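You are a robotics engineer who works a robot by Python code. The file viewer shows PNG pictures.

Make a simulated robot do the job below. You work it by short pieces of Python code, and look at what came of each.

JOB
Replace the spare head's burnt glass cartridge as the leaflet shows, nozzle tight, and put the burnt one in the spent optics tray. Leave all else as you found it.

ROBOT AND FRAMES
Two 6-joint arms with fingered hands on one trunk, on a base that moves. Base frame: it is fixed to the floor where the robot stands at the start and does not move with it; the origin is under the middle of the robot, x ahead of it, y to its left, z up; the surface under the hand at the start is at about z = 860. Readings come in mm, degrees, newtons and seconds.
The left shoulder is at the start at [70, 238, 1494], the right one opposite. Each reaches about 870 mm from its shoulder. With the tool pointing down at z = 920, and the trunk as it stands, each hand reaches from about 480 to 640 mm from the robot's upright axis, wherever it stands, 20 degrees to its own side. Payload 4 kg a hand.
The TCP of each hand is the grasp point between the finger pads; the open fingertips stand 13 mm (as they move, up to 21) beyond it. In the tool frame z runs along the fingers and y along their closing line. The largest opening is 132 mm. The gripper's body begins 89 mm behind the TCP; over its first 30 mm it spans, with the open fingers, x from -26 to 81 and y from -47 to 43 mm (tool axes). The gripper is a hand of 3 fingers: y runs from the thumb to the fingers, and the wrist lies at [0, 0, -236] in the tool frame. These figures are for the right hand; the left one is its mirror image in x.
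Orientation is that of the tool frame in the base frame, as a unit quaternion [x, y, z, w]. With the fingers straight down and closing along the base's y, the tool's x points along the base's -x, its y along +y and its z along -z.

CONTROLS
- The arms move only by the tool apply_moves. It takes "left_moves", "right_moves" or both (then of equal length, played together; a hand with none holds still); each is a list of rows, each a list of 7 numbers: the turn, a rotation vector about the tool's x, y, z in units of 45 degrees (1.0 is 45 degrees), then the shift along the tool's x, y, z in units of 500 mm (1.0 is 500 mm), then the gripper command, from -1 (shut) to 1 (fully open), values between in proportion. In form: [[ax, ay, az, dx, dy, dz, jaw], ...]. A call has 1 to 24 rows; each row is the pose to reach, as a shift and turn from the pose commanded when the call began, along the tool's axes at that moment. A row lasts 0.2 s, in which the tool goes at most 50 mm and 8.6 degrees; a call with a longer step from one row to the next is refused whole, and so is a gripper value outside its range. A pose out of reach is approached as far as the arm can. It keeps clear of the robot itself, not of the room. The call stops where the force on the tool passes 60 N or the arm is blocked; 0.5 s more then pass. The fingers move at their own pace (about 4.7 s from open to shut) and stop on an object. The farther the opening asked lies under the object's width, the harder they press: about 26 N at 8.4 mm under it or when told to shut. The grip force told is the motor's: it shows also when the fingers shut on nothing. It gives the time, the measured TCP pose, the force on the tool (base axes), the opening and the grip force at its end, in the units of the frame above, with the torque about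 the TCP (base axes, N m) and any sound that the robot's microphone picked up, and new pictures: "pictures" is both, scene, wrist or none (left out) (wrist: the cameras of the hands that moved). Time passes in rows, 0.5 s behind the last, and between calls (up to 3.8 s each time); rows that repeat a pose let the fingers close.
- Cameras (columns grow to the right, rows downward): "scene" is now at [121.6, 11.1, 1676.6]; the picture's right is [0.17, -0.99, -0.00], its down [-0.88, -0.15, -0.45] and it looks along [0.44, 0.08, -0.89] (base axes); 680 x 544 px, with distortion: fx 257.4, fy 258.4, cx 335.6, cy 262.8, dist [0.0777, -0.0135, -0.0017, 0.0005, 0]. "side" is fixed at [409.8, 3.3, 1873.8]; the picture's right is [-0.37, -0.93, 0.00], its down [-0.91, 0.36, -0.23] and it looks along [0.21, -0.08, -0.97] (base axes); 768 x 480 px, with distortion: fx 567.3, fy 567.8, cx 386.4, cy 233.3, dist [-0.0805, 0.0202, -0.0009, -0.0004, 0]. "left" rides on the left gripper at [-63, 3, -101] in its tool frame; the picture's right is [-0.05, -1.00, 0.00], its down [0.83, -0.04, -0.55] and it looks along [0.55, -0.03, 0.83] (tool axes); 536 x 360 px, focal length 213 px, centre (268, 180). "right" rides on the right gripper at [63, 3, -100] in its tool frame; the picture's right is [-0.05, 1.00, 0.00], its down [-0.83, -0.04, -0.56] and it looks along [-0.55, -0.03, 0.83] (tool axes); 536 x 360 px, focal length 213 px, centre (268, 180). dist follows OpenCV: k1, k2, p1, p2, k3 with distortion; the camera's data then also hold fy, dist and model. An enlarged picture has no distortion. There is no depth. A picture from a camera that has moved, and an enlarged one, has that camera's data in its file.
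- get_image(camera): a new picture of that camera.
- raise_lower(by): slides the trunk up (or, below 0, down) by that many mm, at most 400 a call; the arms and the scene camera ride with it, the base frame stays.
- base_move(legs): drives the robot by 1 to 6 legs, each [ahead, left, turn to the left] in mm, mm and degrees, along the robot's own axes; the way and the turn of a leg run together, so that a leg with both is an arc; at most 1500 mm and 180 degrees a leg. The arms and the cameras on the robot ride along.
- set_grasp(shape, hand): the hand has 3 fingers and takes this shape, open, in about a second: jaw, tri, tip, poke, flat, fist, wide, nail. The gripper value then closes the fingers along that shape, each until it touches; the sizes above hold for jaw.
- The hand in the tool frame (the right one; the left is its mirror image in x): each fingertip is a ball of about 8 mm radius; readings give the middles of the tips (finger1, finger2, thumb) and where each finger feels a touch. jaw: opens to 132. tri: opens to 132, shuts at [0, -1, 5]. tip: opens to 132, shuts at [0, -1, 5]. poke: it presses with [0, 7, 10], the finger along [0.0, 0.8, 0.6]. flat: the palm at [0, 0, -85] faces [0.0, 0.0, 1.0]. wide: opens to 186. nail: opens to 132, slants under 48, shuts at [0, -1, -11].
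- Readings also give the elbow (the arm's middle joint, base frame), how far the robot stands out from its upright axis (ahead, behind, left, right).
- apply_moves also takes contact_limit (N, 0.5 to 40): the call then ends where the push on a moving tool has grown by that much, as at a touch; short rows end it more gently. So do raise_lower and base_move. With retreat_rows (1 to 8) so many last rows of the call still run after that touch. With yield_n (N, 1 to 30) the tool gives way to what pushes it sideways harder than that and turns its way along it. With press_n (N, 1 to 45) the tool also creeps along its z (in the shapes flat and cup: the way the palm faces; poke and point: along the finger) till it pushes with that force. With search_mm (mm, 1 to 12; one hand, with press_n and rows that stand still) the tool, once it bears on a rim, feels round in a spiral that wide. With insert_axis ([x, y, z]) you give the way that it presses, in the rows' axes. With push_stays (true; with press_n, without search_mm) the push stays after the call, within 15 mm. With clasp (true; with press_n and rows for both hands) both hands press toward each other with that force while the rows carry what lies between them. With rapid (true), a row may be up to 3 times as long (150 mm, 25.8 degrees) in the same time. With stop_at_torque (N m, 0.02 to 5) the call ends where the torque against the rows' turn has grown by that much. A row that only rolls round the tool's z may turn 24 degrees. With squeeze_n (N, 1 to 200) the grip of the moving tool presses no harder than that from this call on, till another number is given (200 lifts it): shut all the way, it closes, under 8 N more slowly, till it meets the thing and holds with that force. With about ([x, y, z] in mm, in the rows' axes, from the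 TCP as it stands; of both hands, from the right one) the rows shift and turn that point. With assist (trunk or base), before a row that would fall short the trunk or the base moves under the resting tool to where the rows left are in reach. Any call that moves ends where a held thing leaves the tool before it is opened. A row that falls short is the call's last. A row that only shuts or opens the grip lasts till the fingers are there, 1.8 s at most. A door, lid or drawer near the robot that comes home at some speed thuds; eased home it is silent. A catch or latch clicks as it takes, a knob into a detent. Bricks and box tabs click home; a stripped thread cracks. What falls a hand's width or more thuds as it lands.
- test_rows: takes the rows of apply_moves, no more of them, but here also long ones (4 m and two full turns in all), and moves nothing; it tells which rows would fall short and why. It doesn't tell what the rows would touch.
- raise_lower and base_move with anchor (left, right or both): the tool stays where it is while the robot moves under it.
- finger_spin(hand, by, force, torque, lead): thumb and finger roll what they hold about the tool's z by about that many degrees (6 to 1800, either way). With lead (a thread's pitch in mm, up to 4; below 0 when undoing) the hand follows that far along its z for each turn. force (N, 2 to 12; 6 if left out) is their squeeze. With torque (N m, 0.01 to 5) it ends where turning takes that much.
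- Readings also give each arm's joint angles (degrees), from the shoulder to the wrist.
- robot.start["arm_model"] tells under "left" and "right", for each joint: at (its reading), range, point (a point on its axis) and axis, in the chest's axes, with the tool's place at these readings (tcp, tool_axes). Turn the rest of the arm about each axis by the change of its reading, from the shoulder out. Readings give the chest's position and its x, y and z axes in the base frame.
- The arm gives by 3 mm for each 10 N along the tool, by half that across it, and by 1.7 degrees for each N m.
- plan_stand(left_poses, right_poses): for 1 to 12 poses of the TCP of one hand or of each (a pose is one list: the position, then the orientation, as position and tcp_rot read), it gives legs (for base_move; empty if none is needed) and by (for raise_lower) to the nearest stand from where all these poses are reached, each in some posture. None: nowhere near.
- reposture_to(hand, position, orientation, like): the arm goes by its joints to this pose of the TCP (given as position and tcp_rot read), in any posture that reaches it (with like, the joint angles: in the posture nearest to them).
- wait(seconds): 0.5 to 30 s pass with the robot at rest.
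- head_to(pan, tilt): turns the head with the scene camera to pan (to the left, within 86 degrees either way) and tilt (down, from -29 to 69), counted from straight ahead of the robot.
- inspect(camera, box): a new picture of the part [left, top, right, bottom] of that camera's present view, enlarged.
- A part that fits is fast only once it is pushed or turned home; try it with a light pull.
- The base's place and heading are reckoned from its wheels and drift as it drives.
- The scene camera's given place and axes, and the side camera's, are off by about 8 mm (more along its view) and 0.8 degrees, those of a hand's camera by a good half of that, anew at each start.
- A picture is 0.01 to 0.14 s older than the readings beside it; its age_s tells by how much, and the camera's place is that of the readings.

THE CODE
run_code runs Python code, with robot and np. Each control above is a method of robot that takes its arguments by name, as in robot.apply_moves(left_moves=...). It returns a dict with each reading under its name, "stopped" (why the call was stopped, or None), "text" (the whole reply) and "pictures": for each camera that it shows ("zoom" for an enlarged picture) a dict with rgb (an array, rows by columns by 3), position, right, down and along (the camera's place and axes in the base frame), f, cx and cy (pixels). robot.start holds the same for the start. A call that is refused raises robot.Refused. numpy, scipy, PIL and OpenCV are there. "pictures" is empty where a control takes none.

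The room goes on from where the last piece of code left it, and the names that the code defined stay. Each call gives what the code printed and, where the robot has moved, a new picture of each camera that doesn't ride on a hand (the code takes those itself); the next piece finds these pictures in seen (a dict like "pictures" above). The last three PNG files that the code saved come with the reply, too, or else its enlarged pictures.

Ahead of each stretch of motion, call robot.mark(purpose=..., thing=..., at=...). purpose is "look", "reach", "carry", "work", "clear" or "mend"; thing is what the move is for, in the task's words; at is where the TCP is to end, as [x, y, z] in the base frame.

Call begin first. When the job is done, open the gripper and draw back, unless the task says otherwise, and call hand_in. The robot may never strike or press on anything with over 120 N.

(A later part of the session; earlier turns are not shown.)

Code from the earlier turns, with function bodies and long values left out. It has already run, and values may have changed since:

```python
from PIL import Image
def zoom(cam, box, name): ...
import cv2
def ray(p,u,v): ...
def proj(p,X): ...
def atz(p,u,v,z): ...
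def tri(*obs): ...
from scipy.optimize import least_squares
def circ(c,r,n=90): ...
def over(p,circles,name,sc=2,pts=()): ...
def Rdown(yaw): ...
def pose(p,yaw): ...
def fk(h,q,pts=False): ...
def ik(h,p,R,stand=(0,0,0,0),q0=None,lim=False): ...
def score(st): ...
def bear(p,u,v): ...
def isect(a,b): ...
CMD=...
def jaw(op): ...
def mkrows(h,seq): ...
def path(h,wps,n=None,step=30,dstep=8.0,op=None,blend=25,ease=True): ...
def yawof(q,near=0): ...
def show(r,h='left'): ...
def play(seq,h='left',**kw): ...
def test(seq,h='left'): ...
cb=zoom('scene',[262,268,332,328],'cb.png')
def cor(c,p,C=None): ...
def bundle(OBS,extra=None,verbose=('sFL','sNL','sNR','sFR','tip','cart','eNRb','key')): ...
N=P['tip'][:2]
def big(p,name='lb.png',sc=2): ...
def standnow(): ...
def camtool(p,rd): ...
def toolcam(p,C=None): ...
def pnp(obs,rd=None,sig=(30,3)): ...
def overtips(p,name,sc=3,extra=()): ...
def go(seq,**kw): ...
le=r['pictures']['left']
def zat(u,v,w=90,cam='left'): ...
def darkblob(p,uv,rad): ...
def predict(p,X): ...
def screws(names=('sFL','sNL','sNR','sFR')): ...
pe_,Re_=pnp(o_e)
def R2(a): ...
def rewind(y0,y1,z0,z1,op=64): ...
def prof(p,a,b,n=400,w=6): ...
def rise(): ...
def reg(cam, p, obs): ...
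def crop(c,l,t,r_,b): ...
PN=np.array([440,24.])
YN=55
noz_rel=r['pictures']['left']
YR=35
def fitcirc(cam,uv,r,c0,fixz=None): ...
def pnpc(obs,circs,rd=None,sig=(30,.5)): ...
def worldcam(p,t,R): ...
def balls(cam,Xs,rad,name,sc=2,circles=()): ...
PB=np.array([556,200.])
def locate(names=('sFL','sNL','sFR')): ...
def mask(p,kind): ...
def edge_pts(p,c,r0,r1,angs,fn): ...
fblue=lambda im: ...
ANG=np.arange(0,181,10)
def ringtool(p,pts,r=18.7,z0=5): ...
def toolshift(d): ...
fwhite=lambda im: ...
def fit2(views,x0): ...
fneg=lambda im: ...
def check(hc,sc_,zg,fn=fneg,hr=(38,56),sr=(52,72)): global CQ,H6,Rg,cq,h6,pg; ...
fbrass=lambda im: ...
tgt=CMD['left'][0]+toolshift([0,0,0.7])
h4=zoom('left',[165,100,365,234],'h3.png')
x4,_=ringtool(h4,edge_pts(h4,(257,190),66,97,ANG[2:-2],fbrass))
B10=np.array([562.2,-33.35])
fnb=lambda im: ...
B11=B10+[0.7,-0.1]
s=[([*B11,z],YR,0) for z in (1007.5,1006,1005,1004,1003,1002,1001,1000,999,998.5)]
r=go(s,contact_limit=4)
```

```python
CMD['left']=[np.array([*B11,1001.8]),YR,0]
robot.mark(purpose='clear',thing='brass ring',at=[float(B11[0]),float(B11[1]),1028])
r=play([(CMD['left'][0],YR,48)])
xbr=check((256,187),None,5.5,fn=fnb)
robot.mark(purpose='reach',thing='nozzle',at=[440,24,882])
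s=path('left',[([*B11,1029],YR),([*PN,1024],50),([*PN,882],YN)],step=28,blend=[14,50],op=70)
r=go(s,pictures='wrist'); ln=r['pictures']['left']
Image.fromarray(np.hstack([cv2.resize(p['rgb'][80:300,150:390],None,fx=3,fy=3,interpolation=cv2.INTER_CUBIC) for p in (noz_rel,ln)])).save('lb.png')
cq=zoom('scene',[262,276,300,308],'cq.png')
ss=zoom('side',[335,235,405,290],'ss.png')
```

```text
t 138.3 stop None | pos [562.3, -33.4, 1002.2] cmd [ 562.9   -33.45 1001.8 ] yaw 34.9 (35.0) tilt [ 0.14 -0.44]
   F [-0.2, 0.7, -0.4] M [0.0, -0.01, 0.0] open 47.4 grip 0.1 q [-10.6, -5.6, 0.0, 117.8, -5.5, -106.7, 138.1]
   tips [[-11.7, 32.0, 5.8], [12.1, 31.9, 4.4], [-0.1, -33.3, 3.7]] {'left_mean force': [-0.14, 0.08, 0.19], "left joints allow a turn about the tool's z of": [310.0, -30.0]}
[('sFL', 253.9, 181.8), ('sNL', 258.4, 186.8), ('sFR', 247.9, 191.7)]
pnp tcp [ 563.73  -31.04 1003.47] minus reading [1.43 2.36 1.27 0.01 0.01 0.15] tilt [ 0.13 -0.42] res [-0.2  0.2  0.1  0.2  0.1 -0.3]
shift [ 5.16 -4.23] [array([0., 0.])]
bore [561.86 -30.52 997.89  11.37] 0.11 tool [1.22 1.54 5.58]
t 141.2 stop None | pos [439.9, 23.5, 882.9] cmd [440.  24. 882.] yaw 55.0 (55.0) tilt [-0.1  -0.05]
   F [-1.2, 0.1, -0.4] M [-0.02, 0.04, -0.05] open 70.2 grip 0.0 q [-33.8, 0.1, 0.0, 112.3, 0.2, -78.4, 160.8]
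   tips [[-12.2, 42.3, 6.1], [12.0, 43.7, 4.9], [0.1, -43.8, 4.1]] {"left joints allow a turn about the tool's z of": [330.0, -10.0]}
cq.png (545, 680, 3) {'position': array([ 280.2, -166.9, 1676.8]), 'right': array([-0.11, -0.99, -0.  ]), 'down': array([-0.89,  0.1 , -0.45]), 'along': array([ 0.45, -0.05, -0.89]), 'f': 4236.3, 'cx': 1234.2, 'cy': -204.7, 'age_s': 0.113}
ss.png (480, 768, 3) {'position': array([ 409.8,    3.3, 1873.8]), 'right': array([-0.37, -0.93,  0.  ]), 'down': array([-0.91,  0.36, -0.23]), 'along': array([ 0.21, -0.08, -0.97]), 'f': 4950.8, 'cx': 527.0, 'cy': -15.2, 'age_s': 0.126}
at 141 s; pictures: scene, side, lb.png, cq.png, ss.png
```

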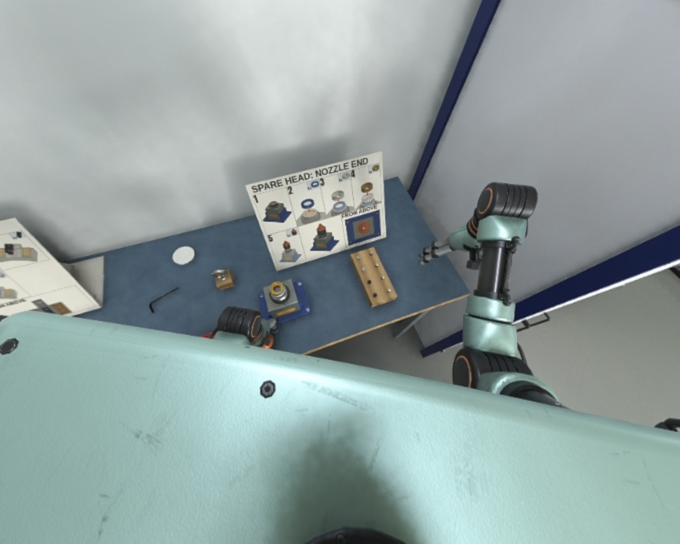

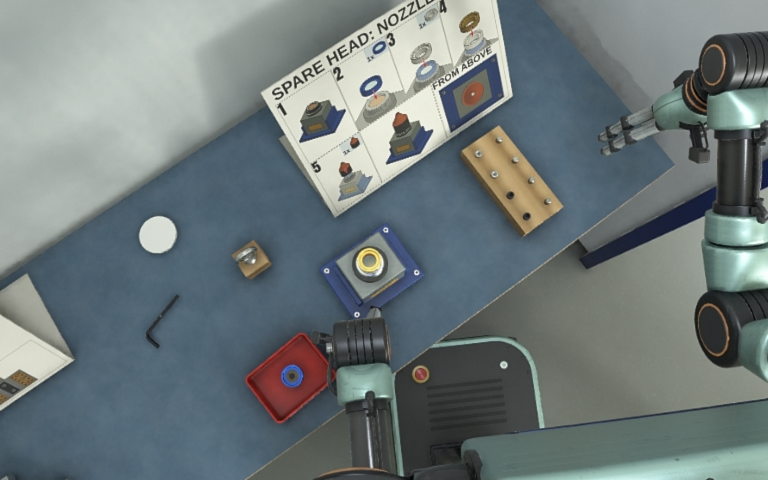

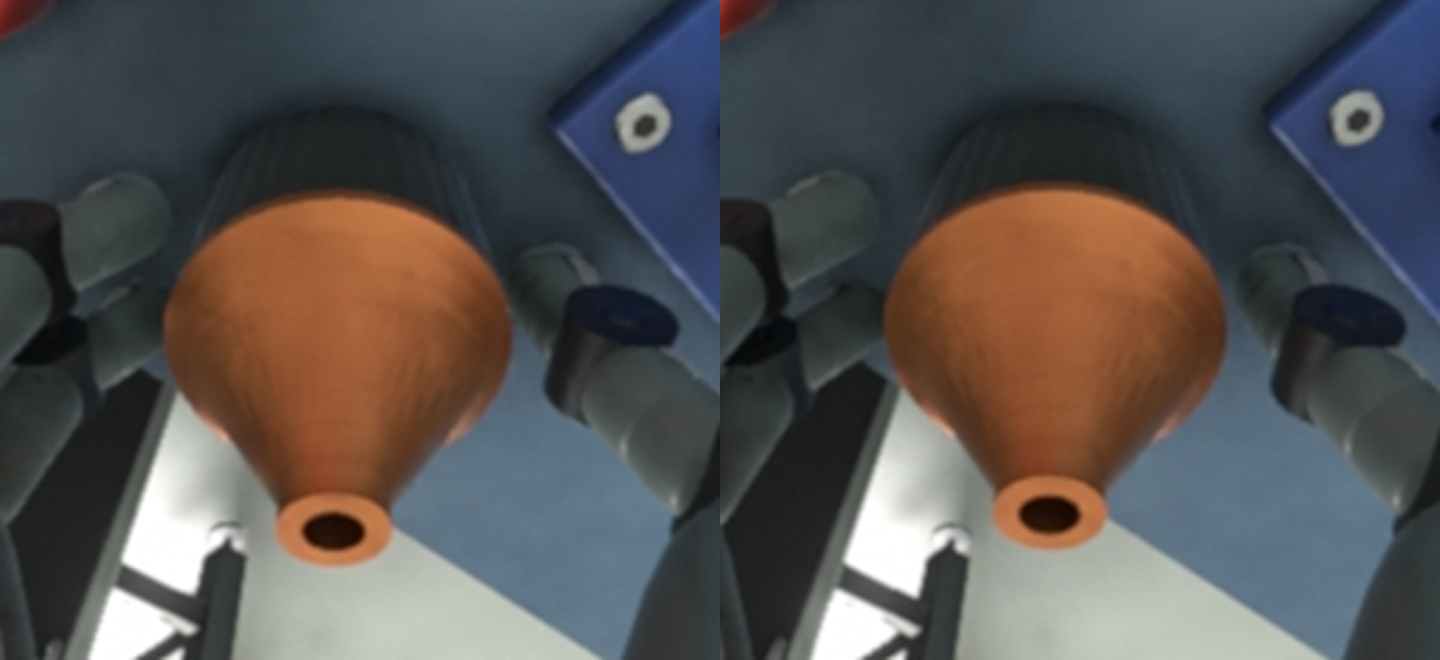

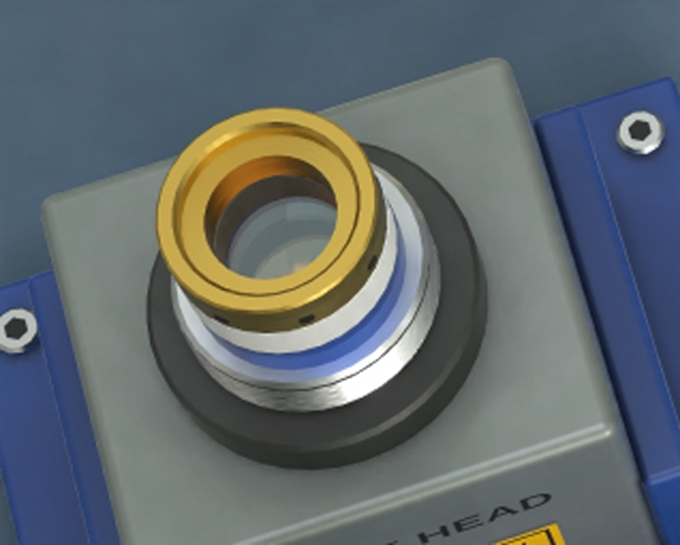

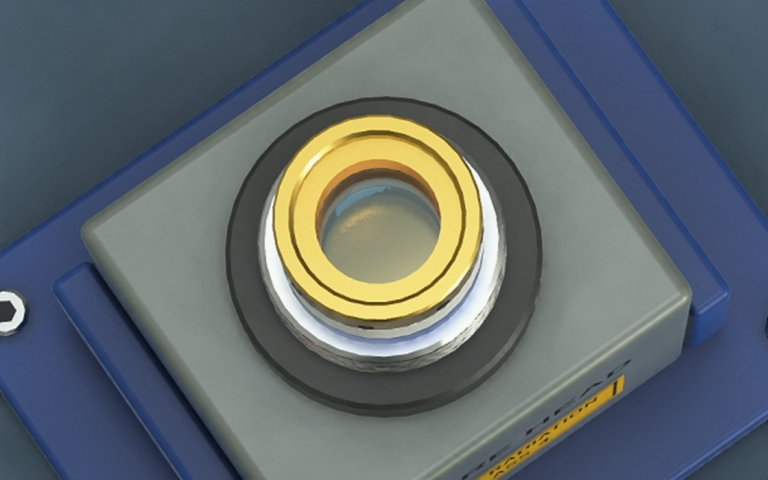

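```python
r=play([([*PN,881.2],YN,70),([*PN,881.2],YN,0)],squeeze_n=200)
nz0=zoom('left',[148,110,388,271],'n0.png')
if r['left_finger_force']>15:
    A2=np.array([563.5,-33.0])
    robot.mark(purpose='carry',thing='nozzle',at=[563.5,-33.0,987])
    s=path('left',[([*PN,1036],60),([*A2,1041],66)],step=28,blend=45)
    print([np.round(a[0]) for a in s])
    r=go(s,pictures='wrist')
    nz1=zoom('left',[148,110,388,271],'n1.png')
    pg,Rg=locate()
    cz=zoom('scene',[250,262,315,320],'cz.png')
```

```text
t 143.0 stop None | pos [440.6, 22.2, 881.2] cmd [440.   24.  881.2] yaw 54.9 (55.0) tilt [-0.1  -0.05]
   F [0.0, -0.2, -0.4] M [0.03, 0.03, 0.03] open 45.9 grip 26.2 q [-33.8, 0.1, 0.0, 112.1, 0.1, -78.3, 160.7]
   tips [[-12.4, 31.9, 4.3], [12.1, 31.1, 5.4], [0.2, -32.0, 4.1]] {'left_touch': [[-10.2, 26.2, 4.7], [9.9, 26.2, 5.1], [-0.9, -26.0, 3.9]], "left joints allow a turn about the tool's z of": [330.0, -10.0]}
n0.png (360, 536, 3) {'position': array([474.2,  75.4, 981.9]), 'right': array([ 0.85, -0.53, -0.  ]), 'down': array([-0.44, -0.7 ,  0.56]), 'along': array([-0.3 , -0.47, -0.83]), 'f': 476.7, 'cx': 268.0, 'cy': 156.6, 'age_s': 0.131}
[array([440.,  24., 890.]), array([440.,  24., 909.]), array([440.,  24., 936.]), array([440.,  24., 964.]), array([440.,  24., 991.]), array([ 445.,   22., 1018.]), array([ 464.,   13., 1034.]), array([ 489.,    2., 1038.]), array([ 514.,  -10., 1039.]), array([ 539.,  -21., 1040.]), array([ 555.,  -29., 1041.]), array([ 564.,  -33., 1041.])]
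t 145.8 stop None | pos [563.7, -31.6, 1041.7] cmd [ 563.5  -33.  1041. ] yaw 65.9 (66.0) tilt [ 0.09 -0.35]
   F [0.1, 0.5, -1.8] M [0.0, 0.0, -0.03] open 45.9 grip 26.3 q [-8.5, -6.3, 0.0, 123.2, -6.6, -114.1, 167.9]
   tips [[-12.4, 31.9, 4.3], [12.0, 30.8, 5.2], [0.2, -32.0, 4.1]] {'left_touch': [[-10.5, 26.3, 5.6], [9.8, 26.2, 5.0], [-1.3, -26.2, 4.0]], "left joints allow a turn about the tool's z of": [340.0, 0.0]}
n1.png (360, 536, 3) {'position': array([ 585.7,   26.2, 1141.6]), 'right': array([ 0.93, -0.36,  0.  ]), 'down': array([-0.3 , -0.77,  0.56]), 'along': array([-0.2 , -0.52, -0.83]), 'f': 476.7, 'cx': 268.0, 'cy': 156.6, 'age_s': 0.105}
[('sFL', 259.4, 114.8), ('sNL', 255.5, 173.8), ('sFR', 263.3, 174.0)]
pnp tcp [ 563.32  -29.77 1041.49] minus reading [-0.38  1.83 -0.21 -0.01 -0.01 -0.03] tilt [ 0.1  -0.36] res [-0.1  0.   0.1 -0.2  0.   0.1]
cz.png (545, 680, 3) {'position': array([ 281.4, -167.4, 1676.7]), 'right': array([-0.11, -0.99, -0.  ]), 'down': array([-0.89,  0.1 , -0.45]), 'along': array([ 0.45, -0.05, -0.89]), 'f': 2436.3, 'cx': 839.1, 'cy': 7.3, 'age_s': 0.125}
at 146 s; pictures: scene, side, n0.png, n1.png, cz.png
```

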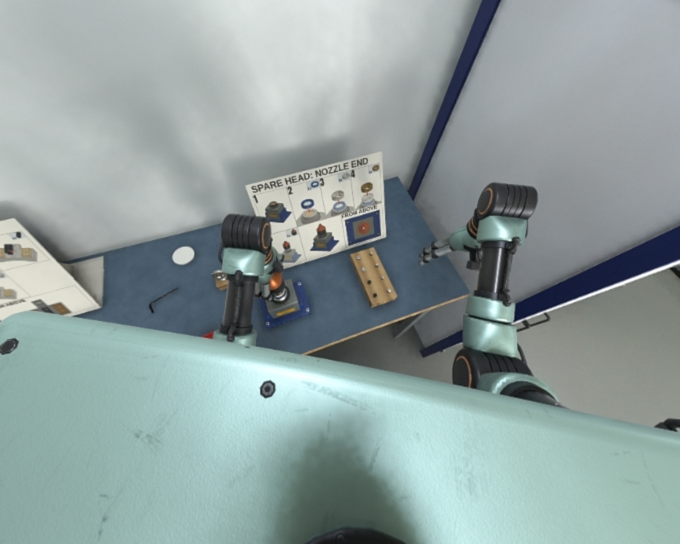

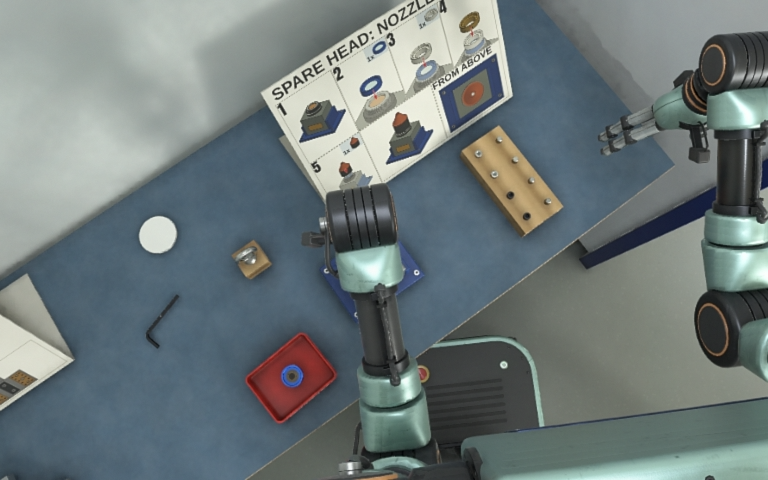

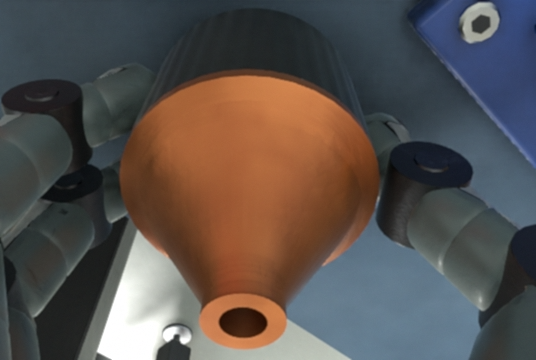

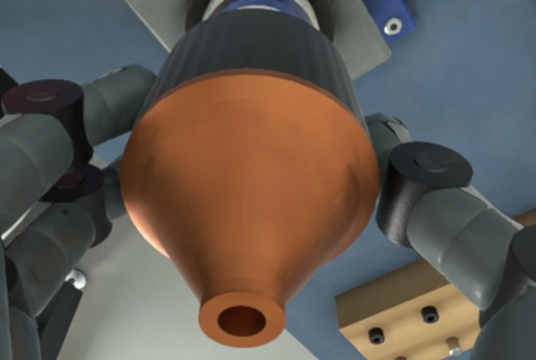

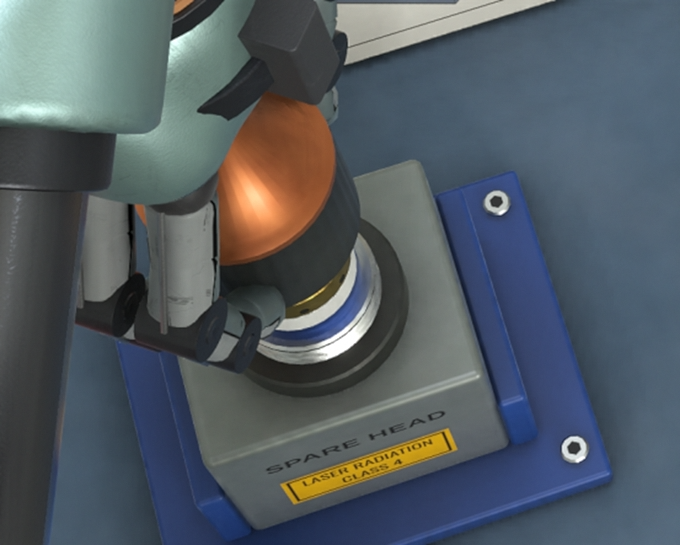

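```python
fcu=lambda im: im[...,0]-im[...,2]
def nozpose(nz,cz,scr,pg,Rg):
    Hn=worldcam(nz,pg,Rg); Cn=reg('scene',cz,[(n,darkblob(cz,uv,25)) for n,uv in scr])
    pa=edge_pts(nz,(250,180),100,140,np.arange(200,341,10),fcu)
    c=proj(Cn,[*N,pg[2]+20]); pb=edge_pts(cz,c,72,105,np.arange(10,100,8),fcu)
    x,e_=fit2([(Hn,pa),(Cn,pb)],[*N,pg[2]+20,28]); 
    b=darkblob(nz,(243,319),40); g=nz['rgb'][...,0].astype(float)
    pt=edge_pts(nz,b if b else (243,320),10,32,np.arange(0,360,15),lambda im:-im[...,0])
    t,_=fitcirc(Hn,pt,3.7,[*N,0],fixz=x[2]+35.5)
    print('rim',x,e_,'tool',Rg.inv().apply(x[:3]-pg),'tip',t,'lean',np.degrees((t[:2]-x[:2])/35.5)); return x,t
x,t=nozpose(nz1,cz,[('sNR',(574,449)),('sFR',(497,202))],pg,Rg)
```

```text
shift [ 2.22 -2.32] [array([-0.19, -0.15]), array([0.19, 0.15])]
rim [ 561.95  -29.29 1061.4    28.04] 0.09 tool [  0.22   1.36 -19.91] tip [562.89 -27.03   3.77] lean [1.51 3.65]
at 146 s; pictures: none, as the robot has not moved
```

```python
A3=A2+[0.5,-0.6]
r=go(path('left',[([*A3,996],66)],step=8),contact_limit=4)
nz2=zoom('left',[148,110,388,271],'n1.png')
pg,Rg=locate()
cz=zoom('scene',[250,262,315,320],'cz.png')
x,t=nozpose(nz2,cz,[('sNR',(574,449)),('sFR',(497,202))],pg,Rg)
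```

```text
t 148.1 stop None | pos [564.5, -33.4, 995.9] cmd [564.  -33.6 996. ] yaw 65.7 (66.0) tilt [ 0.34 -0.32]
   F [-0.3, 0.9, -2.0] M [0.0, 0.03, 0.02] open 45.9 grip 25.9 q [-10.6, -5.5, 0.0, 116.7, -5.4, -105.6, 169.0]
   tips [[-12.4, 31.9, 4.3], [12.0, 30.8, 5.2], [0.2, -32.0, 4.1]] {'left_touch': [[-10.2, 26.3, 5.1], [9.5, 25.8, 5.0], [-0.9, -26.3, 4.3]], "left joints allow a turn about the tool's z of": [340.0, 0.0]}
n1.png (360, 536, 3) {'position': array([ 586.9,   26.1, 1096.2]), 'right': array([ 0.93, -0.36,  0.01]), 'down': array([-0.3 , -0.77,  0.56]), 'along': array([-0.2 , -0.52, -0.83]), 'f': 476.7, 'cx': 268.0, 'cy': 156.6, 'age_s': 0.111}
[('sFL', 262.8, 92.2), ('sNL', 267.3, 177.5), ('sFR', 262.3, 178.6)]
pnp tcp [563.66 -30.42 997.5 ] minus reading [-0.84  2.98  1.6   0.01  0.01  0.14] tilt [ 0.33 -0.31] res [-0.2 -0.   0.   0.2  0.2 -0.3]
cz.png (545, 680, 3) {'position': array([ 281.3, -167.4, 1676.7]), 'right': array([-0.11, -0.99, -0.  ]), 'down': array([-0.89,  0.1 , -0.45]), 'along': array([ 0.45, -0.05, -0.89]), 'f': 2436.3, 'cx': 839.1, 'cy': 7.3, 'age_s': 0.132}
shift [ 2.55 -2.75] [array([-0.13, -0.11]), array([0.13, 0.11])]
rim [ 562.45  -29.68 1018.17   27.97] 0.05 tool [ -0.12   1.25 -20.68] tip [563.41 -26.78   3.67] lean [1.56 4.67]
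at 148 s; pictures: scene, side, n1.png, cz.png
```

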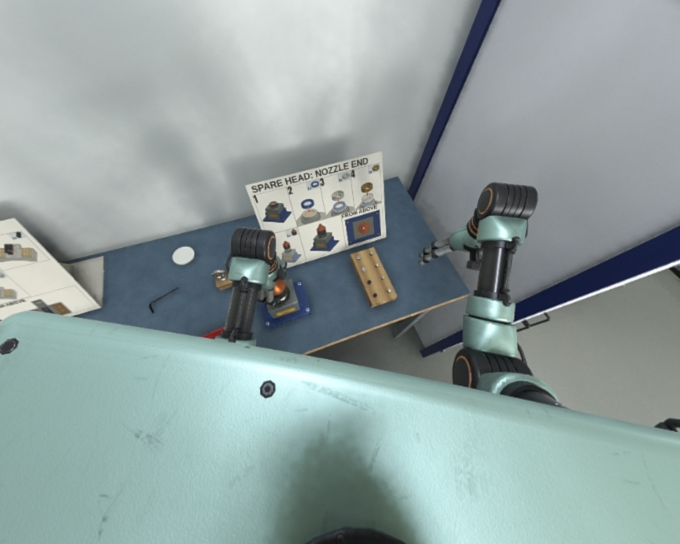

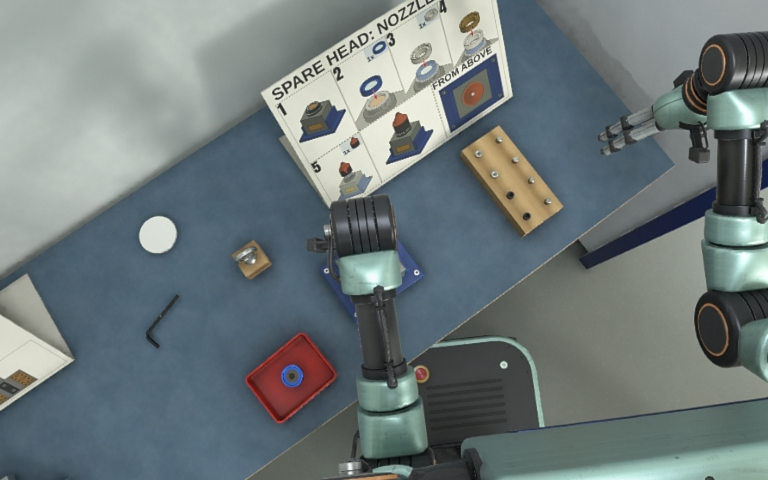

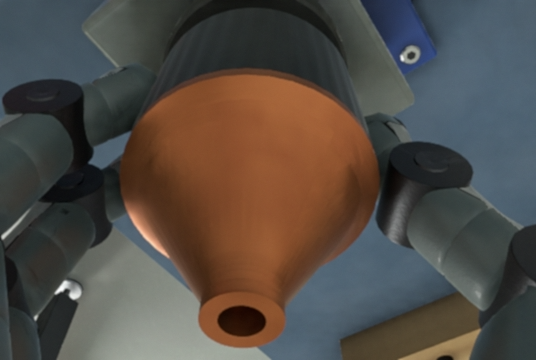

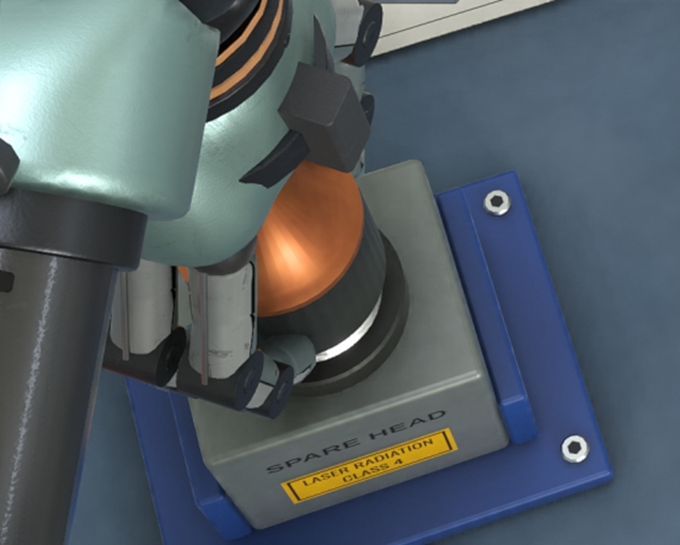

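```python
A4=A3+[-0.1,-0.3]
s=[([*A4,z],66,0) for z in (994,992,990.5,989,988,987,986,985,984,983,982)]
r=go(s,contact_limit=6)
def nozcheck():
    global nz2,cz,pg,Rg
    nz2=robot.inspect(camera='left',box=[148,110,388,271])['pictures']['zoom']; Image.fromarray(nz2['rgb']).save('n1.png')
    pg,Rg=locate()
    cz=robot.inspect(camera='scene',box=[250,262,315,320])['pictures']['zoom']; Image.fromarray(cz['rgb']).save('cz.png')
    return nozpose(nz2,cz,[('sNR',(574,449)),('sFR',(497,202))],pg,Rg)
x,t=nozcheck()
# the as-found height of the same rim, from the first pictures
CB=reg('scene',cb,[('sFL',(134,199)),('sNL',(171.5,452)),('sNR',(538,366.5)),('sFR',(484,122))])
pb=edge_pts(cb,proj(CB,[*N,1003]),72,105,np.arange(10,130,8),fcu)
LE=worldcam(le,pe_,Re_); pa=edge_pts(le,(261,193),40,66,np.arange(200,341,10),fcu)
print('as found rim',fit2([(LE,pa),(CB,pb)],[*N,1003,28]))
```

```text
t 150.5 stop stopped in row 9 (left hand): the force on the tool changed by as much as was asked; the commanded pose now lies on the row's line, as far along as the tool got | pos [564.4, -36.6, 988.4] cmd [563.9 -33.9 982. ] yaw 65.7 (66.0) tilt [-0.03 -0.16]
   F [0.0, -1.8, -0.7] M [0.03, 0.05, -0.02] open 45.9 grip 25.8 q [-10.6, -5.5, 0.0, 115.2, -5.4, -104.5, 169.2]
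   tips [[-12.4, 31.9, 4.3], [12.0, 30.8, 5.2], [0.2, -32.0, 4.1]] {'left_touch': [[-10.4, 26.9, 5.2], [9.7, 26.4, 5.1], [-1.4, -26.2, 3.8]], "left joints allow a turn about the tool's z of": [340.0, 0.0], 'stopped in row 9 (left hand)': "the force on the tool changed by as much as was asked; the commanded pose now lies on the row's line, as far along as the tool got"}
[('sFL', 269.3, 75.3), ('sNL', 272.9, 190.8), ('sFR', 269.7, 189.1)]
pnp tcp [563.15 -31.56 988.63] minus reading [-1.25  5.04  0.23  0.01  0.01  0.16] tilt [-0.05 -0.15] res [-0.2 -0.   0.   0.3  0.2 -0.3]
shift [ 2.61 -2.28] [array([-0.08, -0.05]), array([0.08, 0.05])]
rim [ 562.1   -31.11 1009.08   27.9 ] 0.1 tool [  0.08   1.13 -20.45] tip [563.64 -32.81   4.58] lean [ 2.47 -2.74]
shift [-0.06  0.04] [array([ 0.08, -0.3 ]), array([0.18, 0.1 ]), array([-0.3 ,  0.33]), array([ 0.04, -0.13])]
as found rim (array([ 562.53,  -30.48, 1003.45,   27.64]), 0.12)
at 150 s; pictures: scene, side, n1.png, cz.png
```

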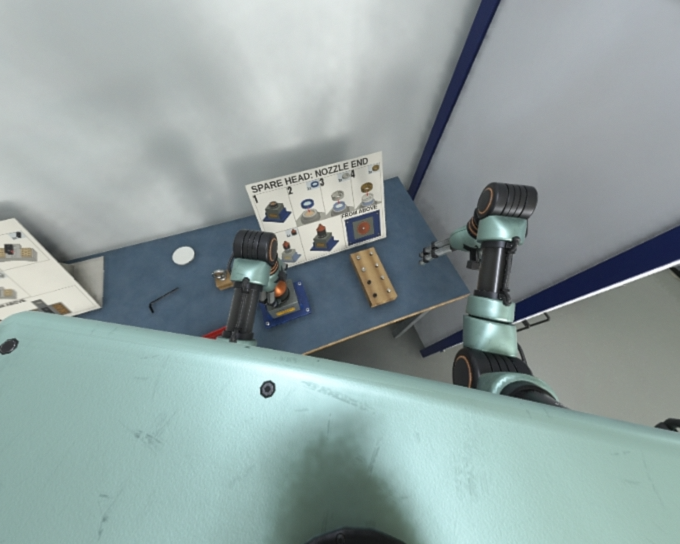

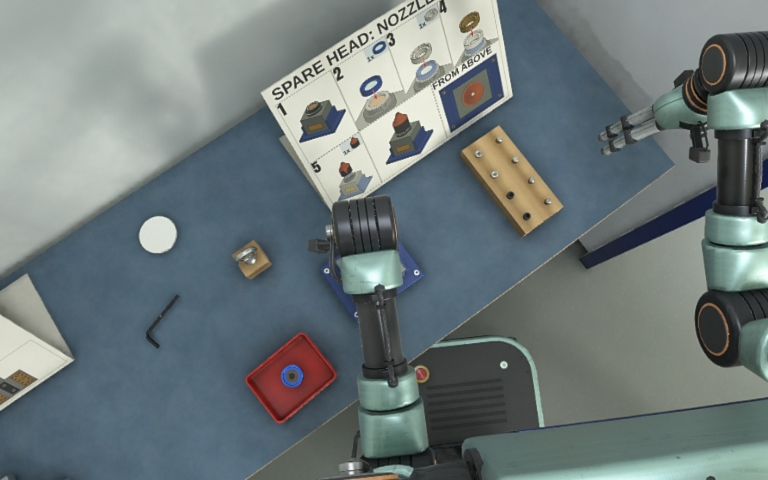

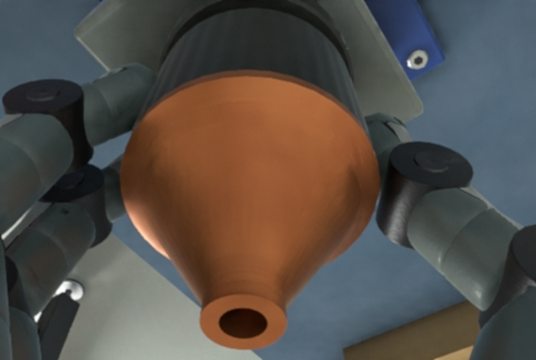

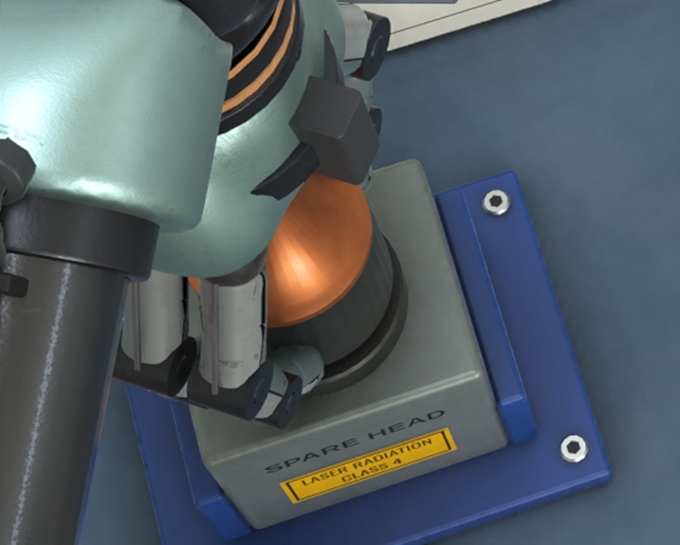

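```python
CMD['left']=[np.array([*A4,987.3]),66,0]
e=np.array([-0.6,1.4]); A=A4+e
robot.mark(purpose='work',thing='nozzle',at=[float(A[0]),float(A[1]),982])
def zc_(a): return 987.3-min(2.5,0.8+a/15)-a/360*1.5
s=[([*(A-R2(-a)@e),zc_(a)],66-a,0) for a in (4,12,24,38,54,72,90,108,126,144,162,180)]
r=go(s,stop_at_torque=0.45)
n1=zoom('left',[148,110,388,271],'n1.png')
cz=zoom('scene',[250,262,315,320],'cz.png')
```

```text
t 153.2 stop None | pos [563.3, -29.7, 986.9] cmd [562.7  -31.1  984.05] yaw -113.8 (-114.0) tilt [ 0.44 -0.26]
   F [-0.4, 5.7, 7.2] M [0.06, 0.0, 0.04] open 45.9 grip 25.6 q [-11.2, -4.4, 0.0, 115.6, -4.3, -103.8, -10.0]
   tips [[-12.4, 31.9, 4.3], [12.0, 30.8, 5.2], [0.2, -32.0, 4.1]] {'left_touch': [[-9.7, 27.4, 4.9], [10.0, 26.4, 4.9], [-1.4, -26.0, 3.9]], "left joints allow a turn about the tool's z of": [160.0, -180.0]}
n1.png (360, 536, 3) {'position': array([ 540.1,  -87. , 1087.3]), 'right': array([-0.93,  0.36, -0.01]), 'down': array([0.29, 0.78, 0.55]), 'along': array([ 0.2 ,  0.51, -0.83]), 'f': 476.7, 'cx': 268.0, 'cy': 156.6, 'age_s': 0.125}
cz.png (545, 680, 3) {'position': array([ 280.4, -165.7, 1676.9]), 'right': array([-0.11, -0.99,  0.  ]), 'down': array([-0.89,  0.09, -0.45]), 'along': array([ 0.45, -0.05, -0.89]), 'f': 2436.3, 'cx': 839.1, 'cy': 7.3, 'age_s': 0.112}
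at 153 s; pictures: scene, side, n1.png, cz.png
```

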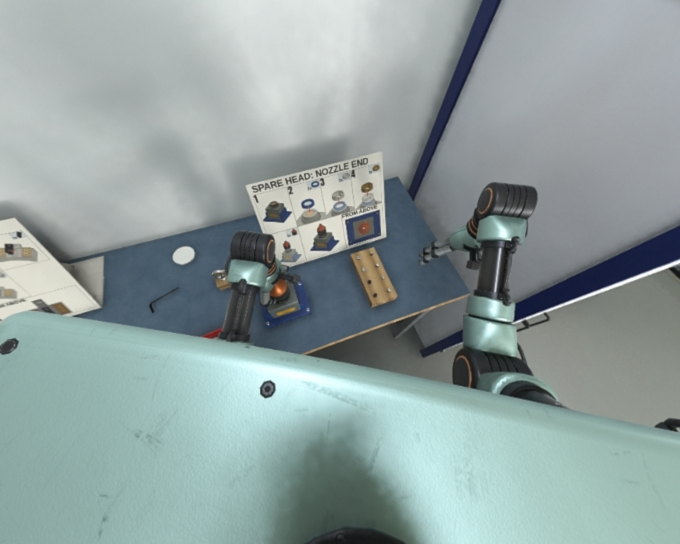

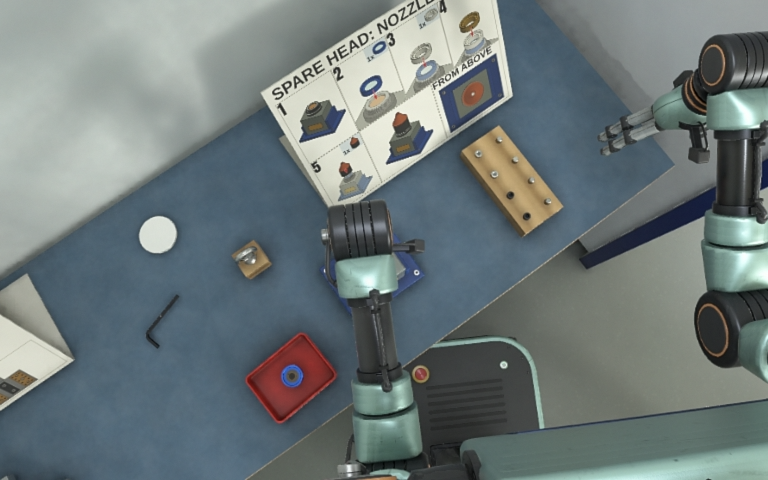

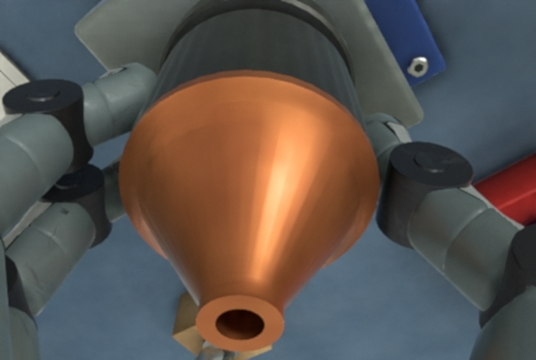

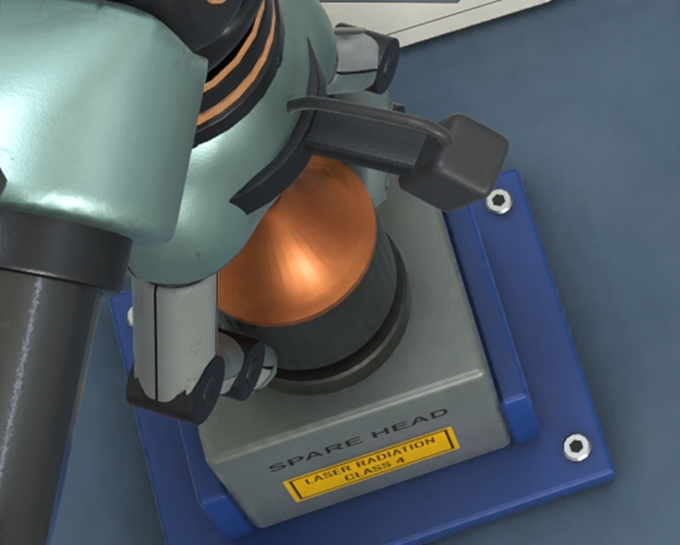

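```python
A=A+[0,0.35]; e=e+[0,0.5]
s=[([*(A-R2(-a)@e),zc_(a)+0.5],66-a,0) for a in (190,208,228,248,268,288,308,326)]
r=go(s,stop_at_torque=0.45)
def rimz():
    cz=robot.inspect(camera='scene',box=[250,262,315,320])['pictures']['zoom']; Image.fromarray(cz['rgb']).save('cz.png')
    Cn=reg('scene',cz,[(n,darkblob(cz,uv,25)) for n,uv in [('sNR',(574,449)),('sFR',(497,202))]])
    return rimfit(Cn)
def rimfit(Cn):
    pb=edge_pts(Cn,proj(Cn,[*N,1006]),72,105,np.arange(30,95,5),fcu)
    s=least_squares(lambda z:[np.linalg.norm(atz(Cn,u,v,z[0])[:2]-[562.6,-30.5])-27.9 for u,v in pb],[1005],loss='soft_l1',f_scale=.1)
    return round(float(s.x[0]),2)
print('as found',rimfit(CB),'now',rimz())
```

```text
t 155.3 stop None | pos [565.2, -33.7, 986.1] cmd [564.86 -33.39 983.94] yaw -259.7 (-260.0) tilt [ 0.09 -0.07]
   F [-0.6, -0.7, 2.9] M [-0.03, 0.08, 0.04] open 45.9 grip 26.4 q [-10.4, -5.3, 0.0, 114.8, -5.2, -104.1, -156.3]
   tips [[-12.4, 31.9, 4.3], [12.0, 30.8, 5.2], [0.2, -32.0, 4.1]] {'left_touch': [[-10.0, 26.7, 4.9], [10.5, 25.7, 5.1], [-0.5, -25.9, 4.4]], "left joints allow a turn about the tool's z of": [10.0, -320.0]}
shift [ 2.75 -2.85] [array([-0.2 , -0.15]), array([0.2 , 0.15])]
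as found 1003.77 now 1006.54
at 155 s; pictures: scene, side, cz.png
```

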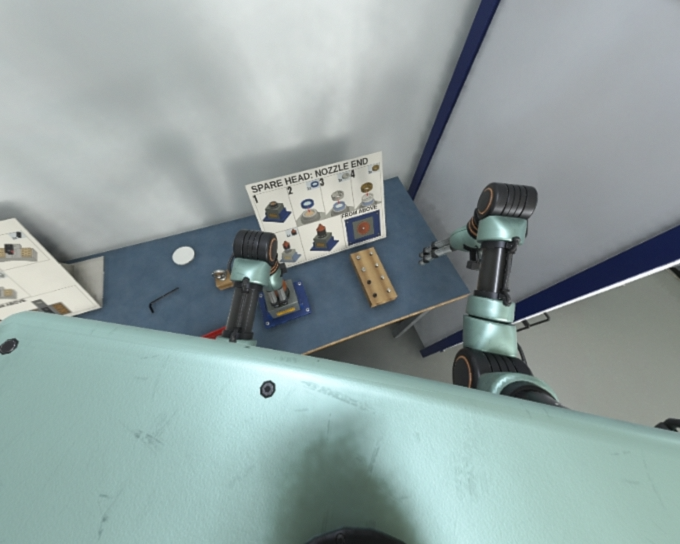

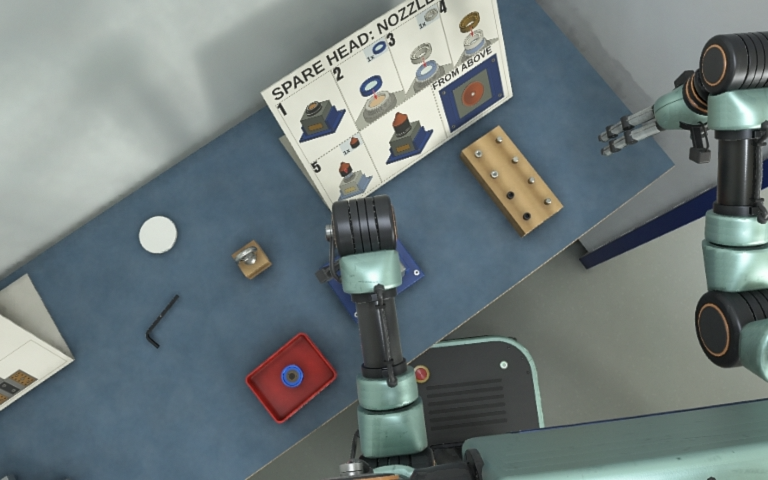

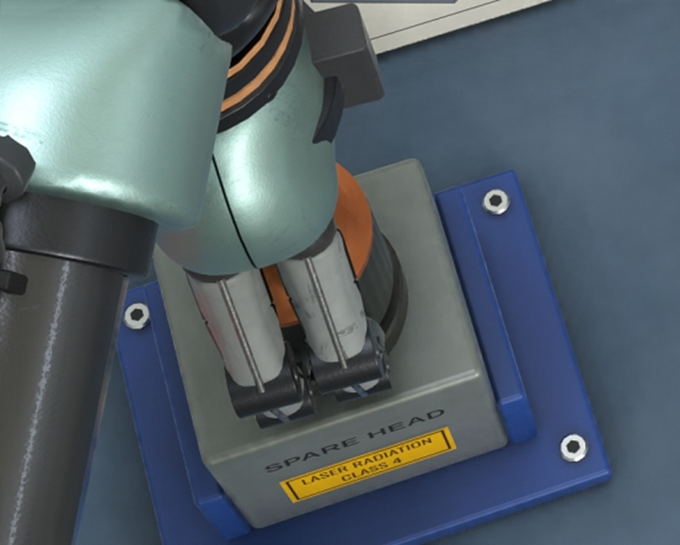

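```python
def rewind2(y1,z1,op=64):
    p0,y0,_=CMD['left']; n=int(np.ceil(abs(y1-y0)/23.5)); p1=np.array([*A,z1])
    return [(p0,y0,op)]+[(p0+(p1-p0)*t,y0+(y1-y0)*t,op) for t in np.linspace(0,1,n+1)[1:]]+[(p1,y1,0)]
r=go(rewind2(66,985.5)); print('rim',rimz())
ang=[8,24]+list(np.linspace(24,326,15)[1:])
s=[([*A,985.5-min(1,a/40)-a/360*1.5],66-a,0) for a in ang]
r=go(s,stop_at_torque=0.45); print('rim',rimz())
```

```text
t 161.8 stop None | pos [564.4, -31.3, 984.7] cmd [563.3  -32.15 985.5 ] yaw 66.2 (66.0) tilt [-0.07 -0.32]
   F [-0.7, -0.7, -0.5] M [0.02, 0.02, 0.02] open 46.8 grip 26.1 q [-10.8, -4.7, 0.0, 114.9, -4.5, -104.0, 169.9]
   tips [[-12.4, 31.9, 4.3], [12.8, 31.0, 5.4], [0.2, -32.0, 4.1]] {'left_touch': [[-10.6, 25.5, 4.7], [10.0, 26.2, 5.3], [-1.2, -26.6, 4.4]], "left joints allow a turn about the tool's z of": [340.0, 0.0]}
shift [ 2.54 -2.72] [array([-0.16, -0.19]), array([0.16, 0.19])]
rim 1006.11
t 165.4 stop None | pos [564.7, -31.7, 984.8] cmd [563.3  -32.15 983.14] yaw -260.2 (-260.0) tilt [0.16 0.01]
   F [2.4, 0.4, -0.2] M [-0.03, -0.02, 0.02] open 46.9 grip 26.1 q [-11.0, -5.1, 0.0, 114.8, -5.1, -103.5, -156.7]
   tips [[-13.0, 30.6, 4.7], [12.1, 30.2, 5.0], [-0.3, -33.0, 3.9]] {'left_touch': [[-10.7, 26.0, 5.0], [10.5, 26.1, 5.2], [-1.0, -27.3, 3.7]], "left joints allow a turn about the tool's z of": [10.0, -320.0]}
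shift [ 3.01 -2.76] [array([-0.17, -0.17]), array([0.17, 0.17])]
rim 1004.95
at 165 s; pictures: scene, side, cz.png
```

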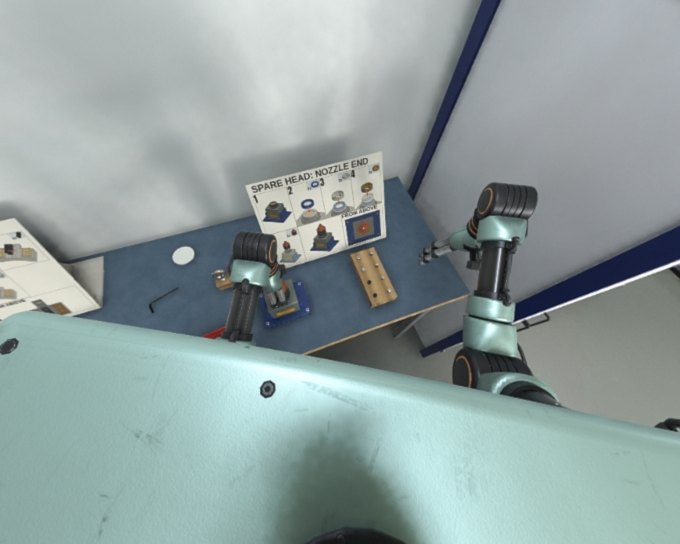

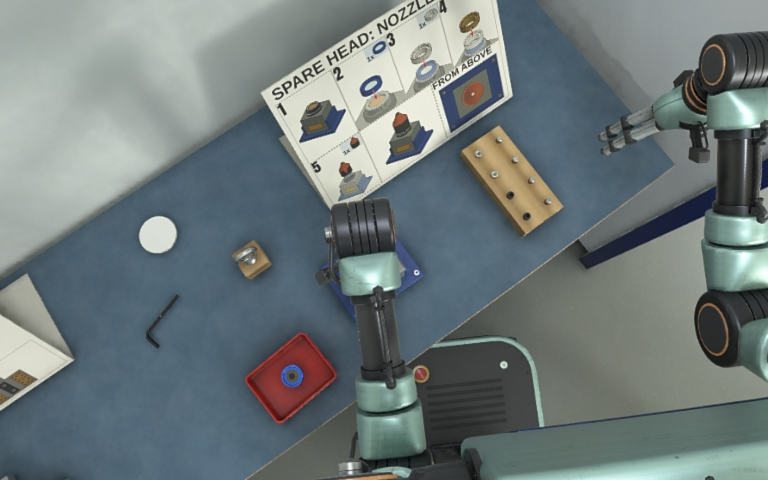

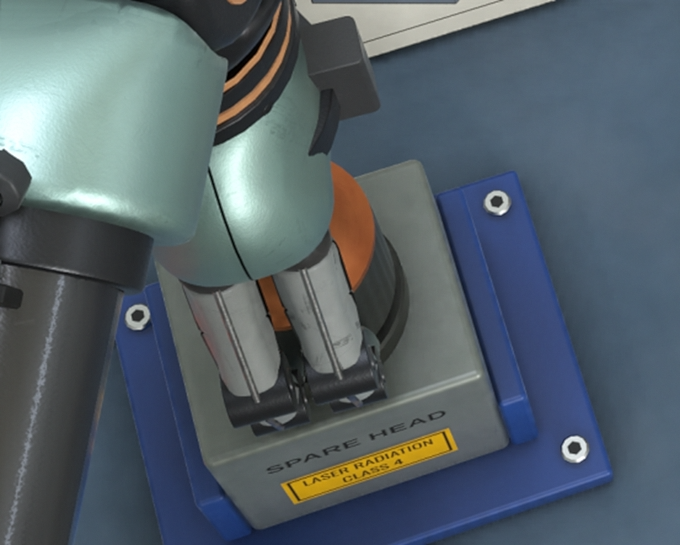

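```python
r=go(rewind2(66,984)); print('rim',rimz())
ang=[8,24,46,68,90,112,134,156,178,198,216,230,244,258,272,286,300,313,326]
s=[([*A,984-min(1,a/40)-a/360*1.5],66-a,0) for a in ang]
r=go(s,stop_at_torque=0.45); print('rim',rimz())
```

```text
t 170.9 stop None | pos [564.8, -32.2, 985.1] cmd [563.3  -32.15 984.  ] yaw 65.9 (66.0) tilt [ 0.19 -0.29]
   F [-0.1, -0.7, 0.9] M [0.04, 0.02, -0.01] open 47.7 grip 26.2 q [-11.1, -5.0, 0.0, 115.0, -4.8, -103.4, 169.6]
   tips [[-11.3, 31.2, 4.5], [11.5, 30.9, 5.0], [-0.2, -31.3, 2.8]] {'left_touch': [[-8.8, 27.1, 5.3], [9.1, 25.8, 4.6], [-0.2, -25.2, 3.1]], "left joints allow a turn about the tool's z of": [340.0, 0.0]}
shift [ 2.75 -3.03] [array([-0.14, -0.13]), array([0.14, 0.13])]
rim 1004.86
t 175.2 stop None | pos [564.6, -30.2, 983.3] cmd [563.3  -32.15 981.64] yaw -260.4 (-260.0) tilt [ 0.03 -0.32]
   F [1.8, 0.7, 1.8] M [0.0, 0.02, 0.03] open 47.7 grip 26.2 q [-11.0, -4.8, 0.0, 114.6, -4.6, -103.3, -156.6]
   tips [[-11.3, 31.2, 4.5], [11.5, 30.9, 5.0], [-0.2, -31.3, 2.8]] {'left_touch': [[-9.2, 27.6, 5.0], [8.5, 25.6, 5.4], [0.6, -26.2, 2.5]], "left joints allow a turn about the tool's z of": [10.0, -320.0]}
shift [ 2.51 -3.13] [array([-0.16, -0.14]), array([0.16, 0.14])]
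rim 1004.31
at 175 s; pictures: scene, side, cz.png
```

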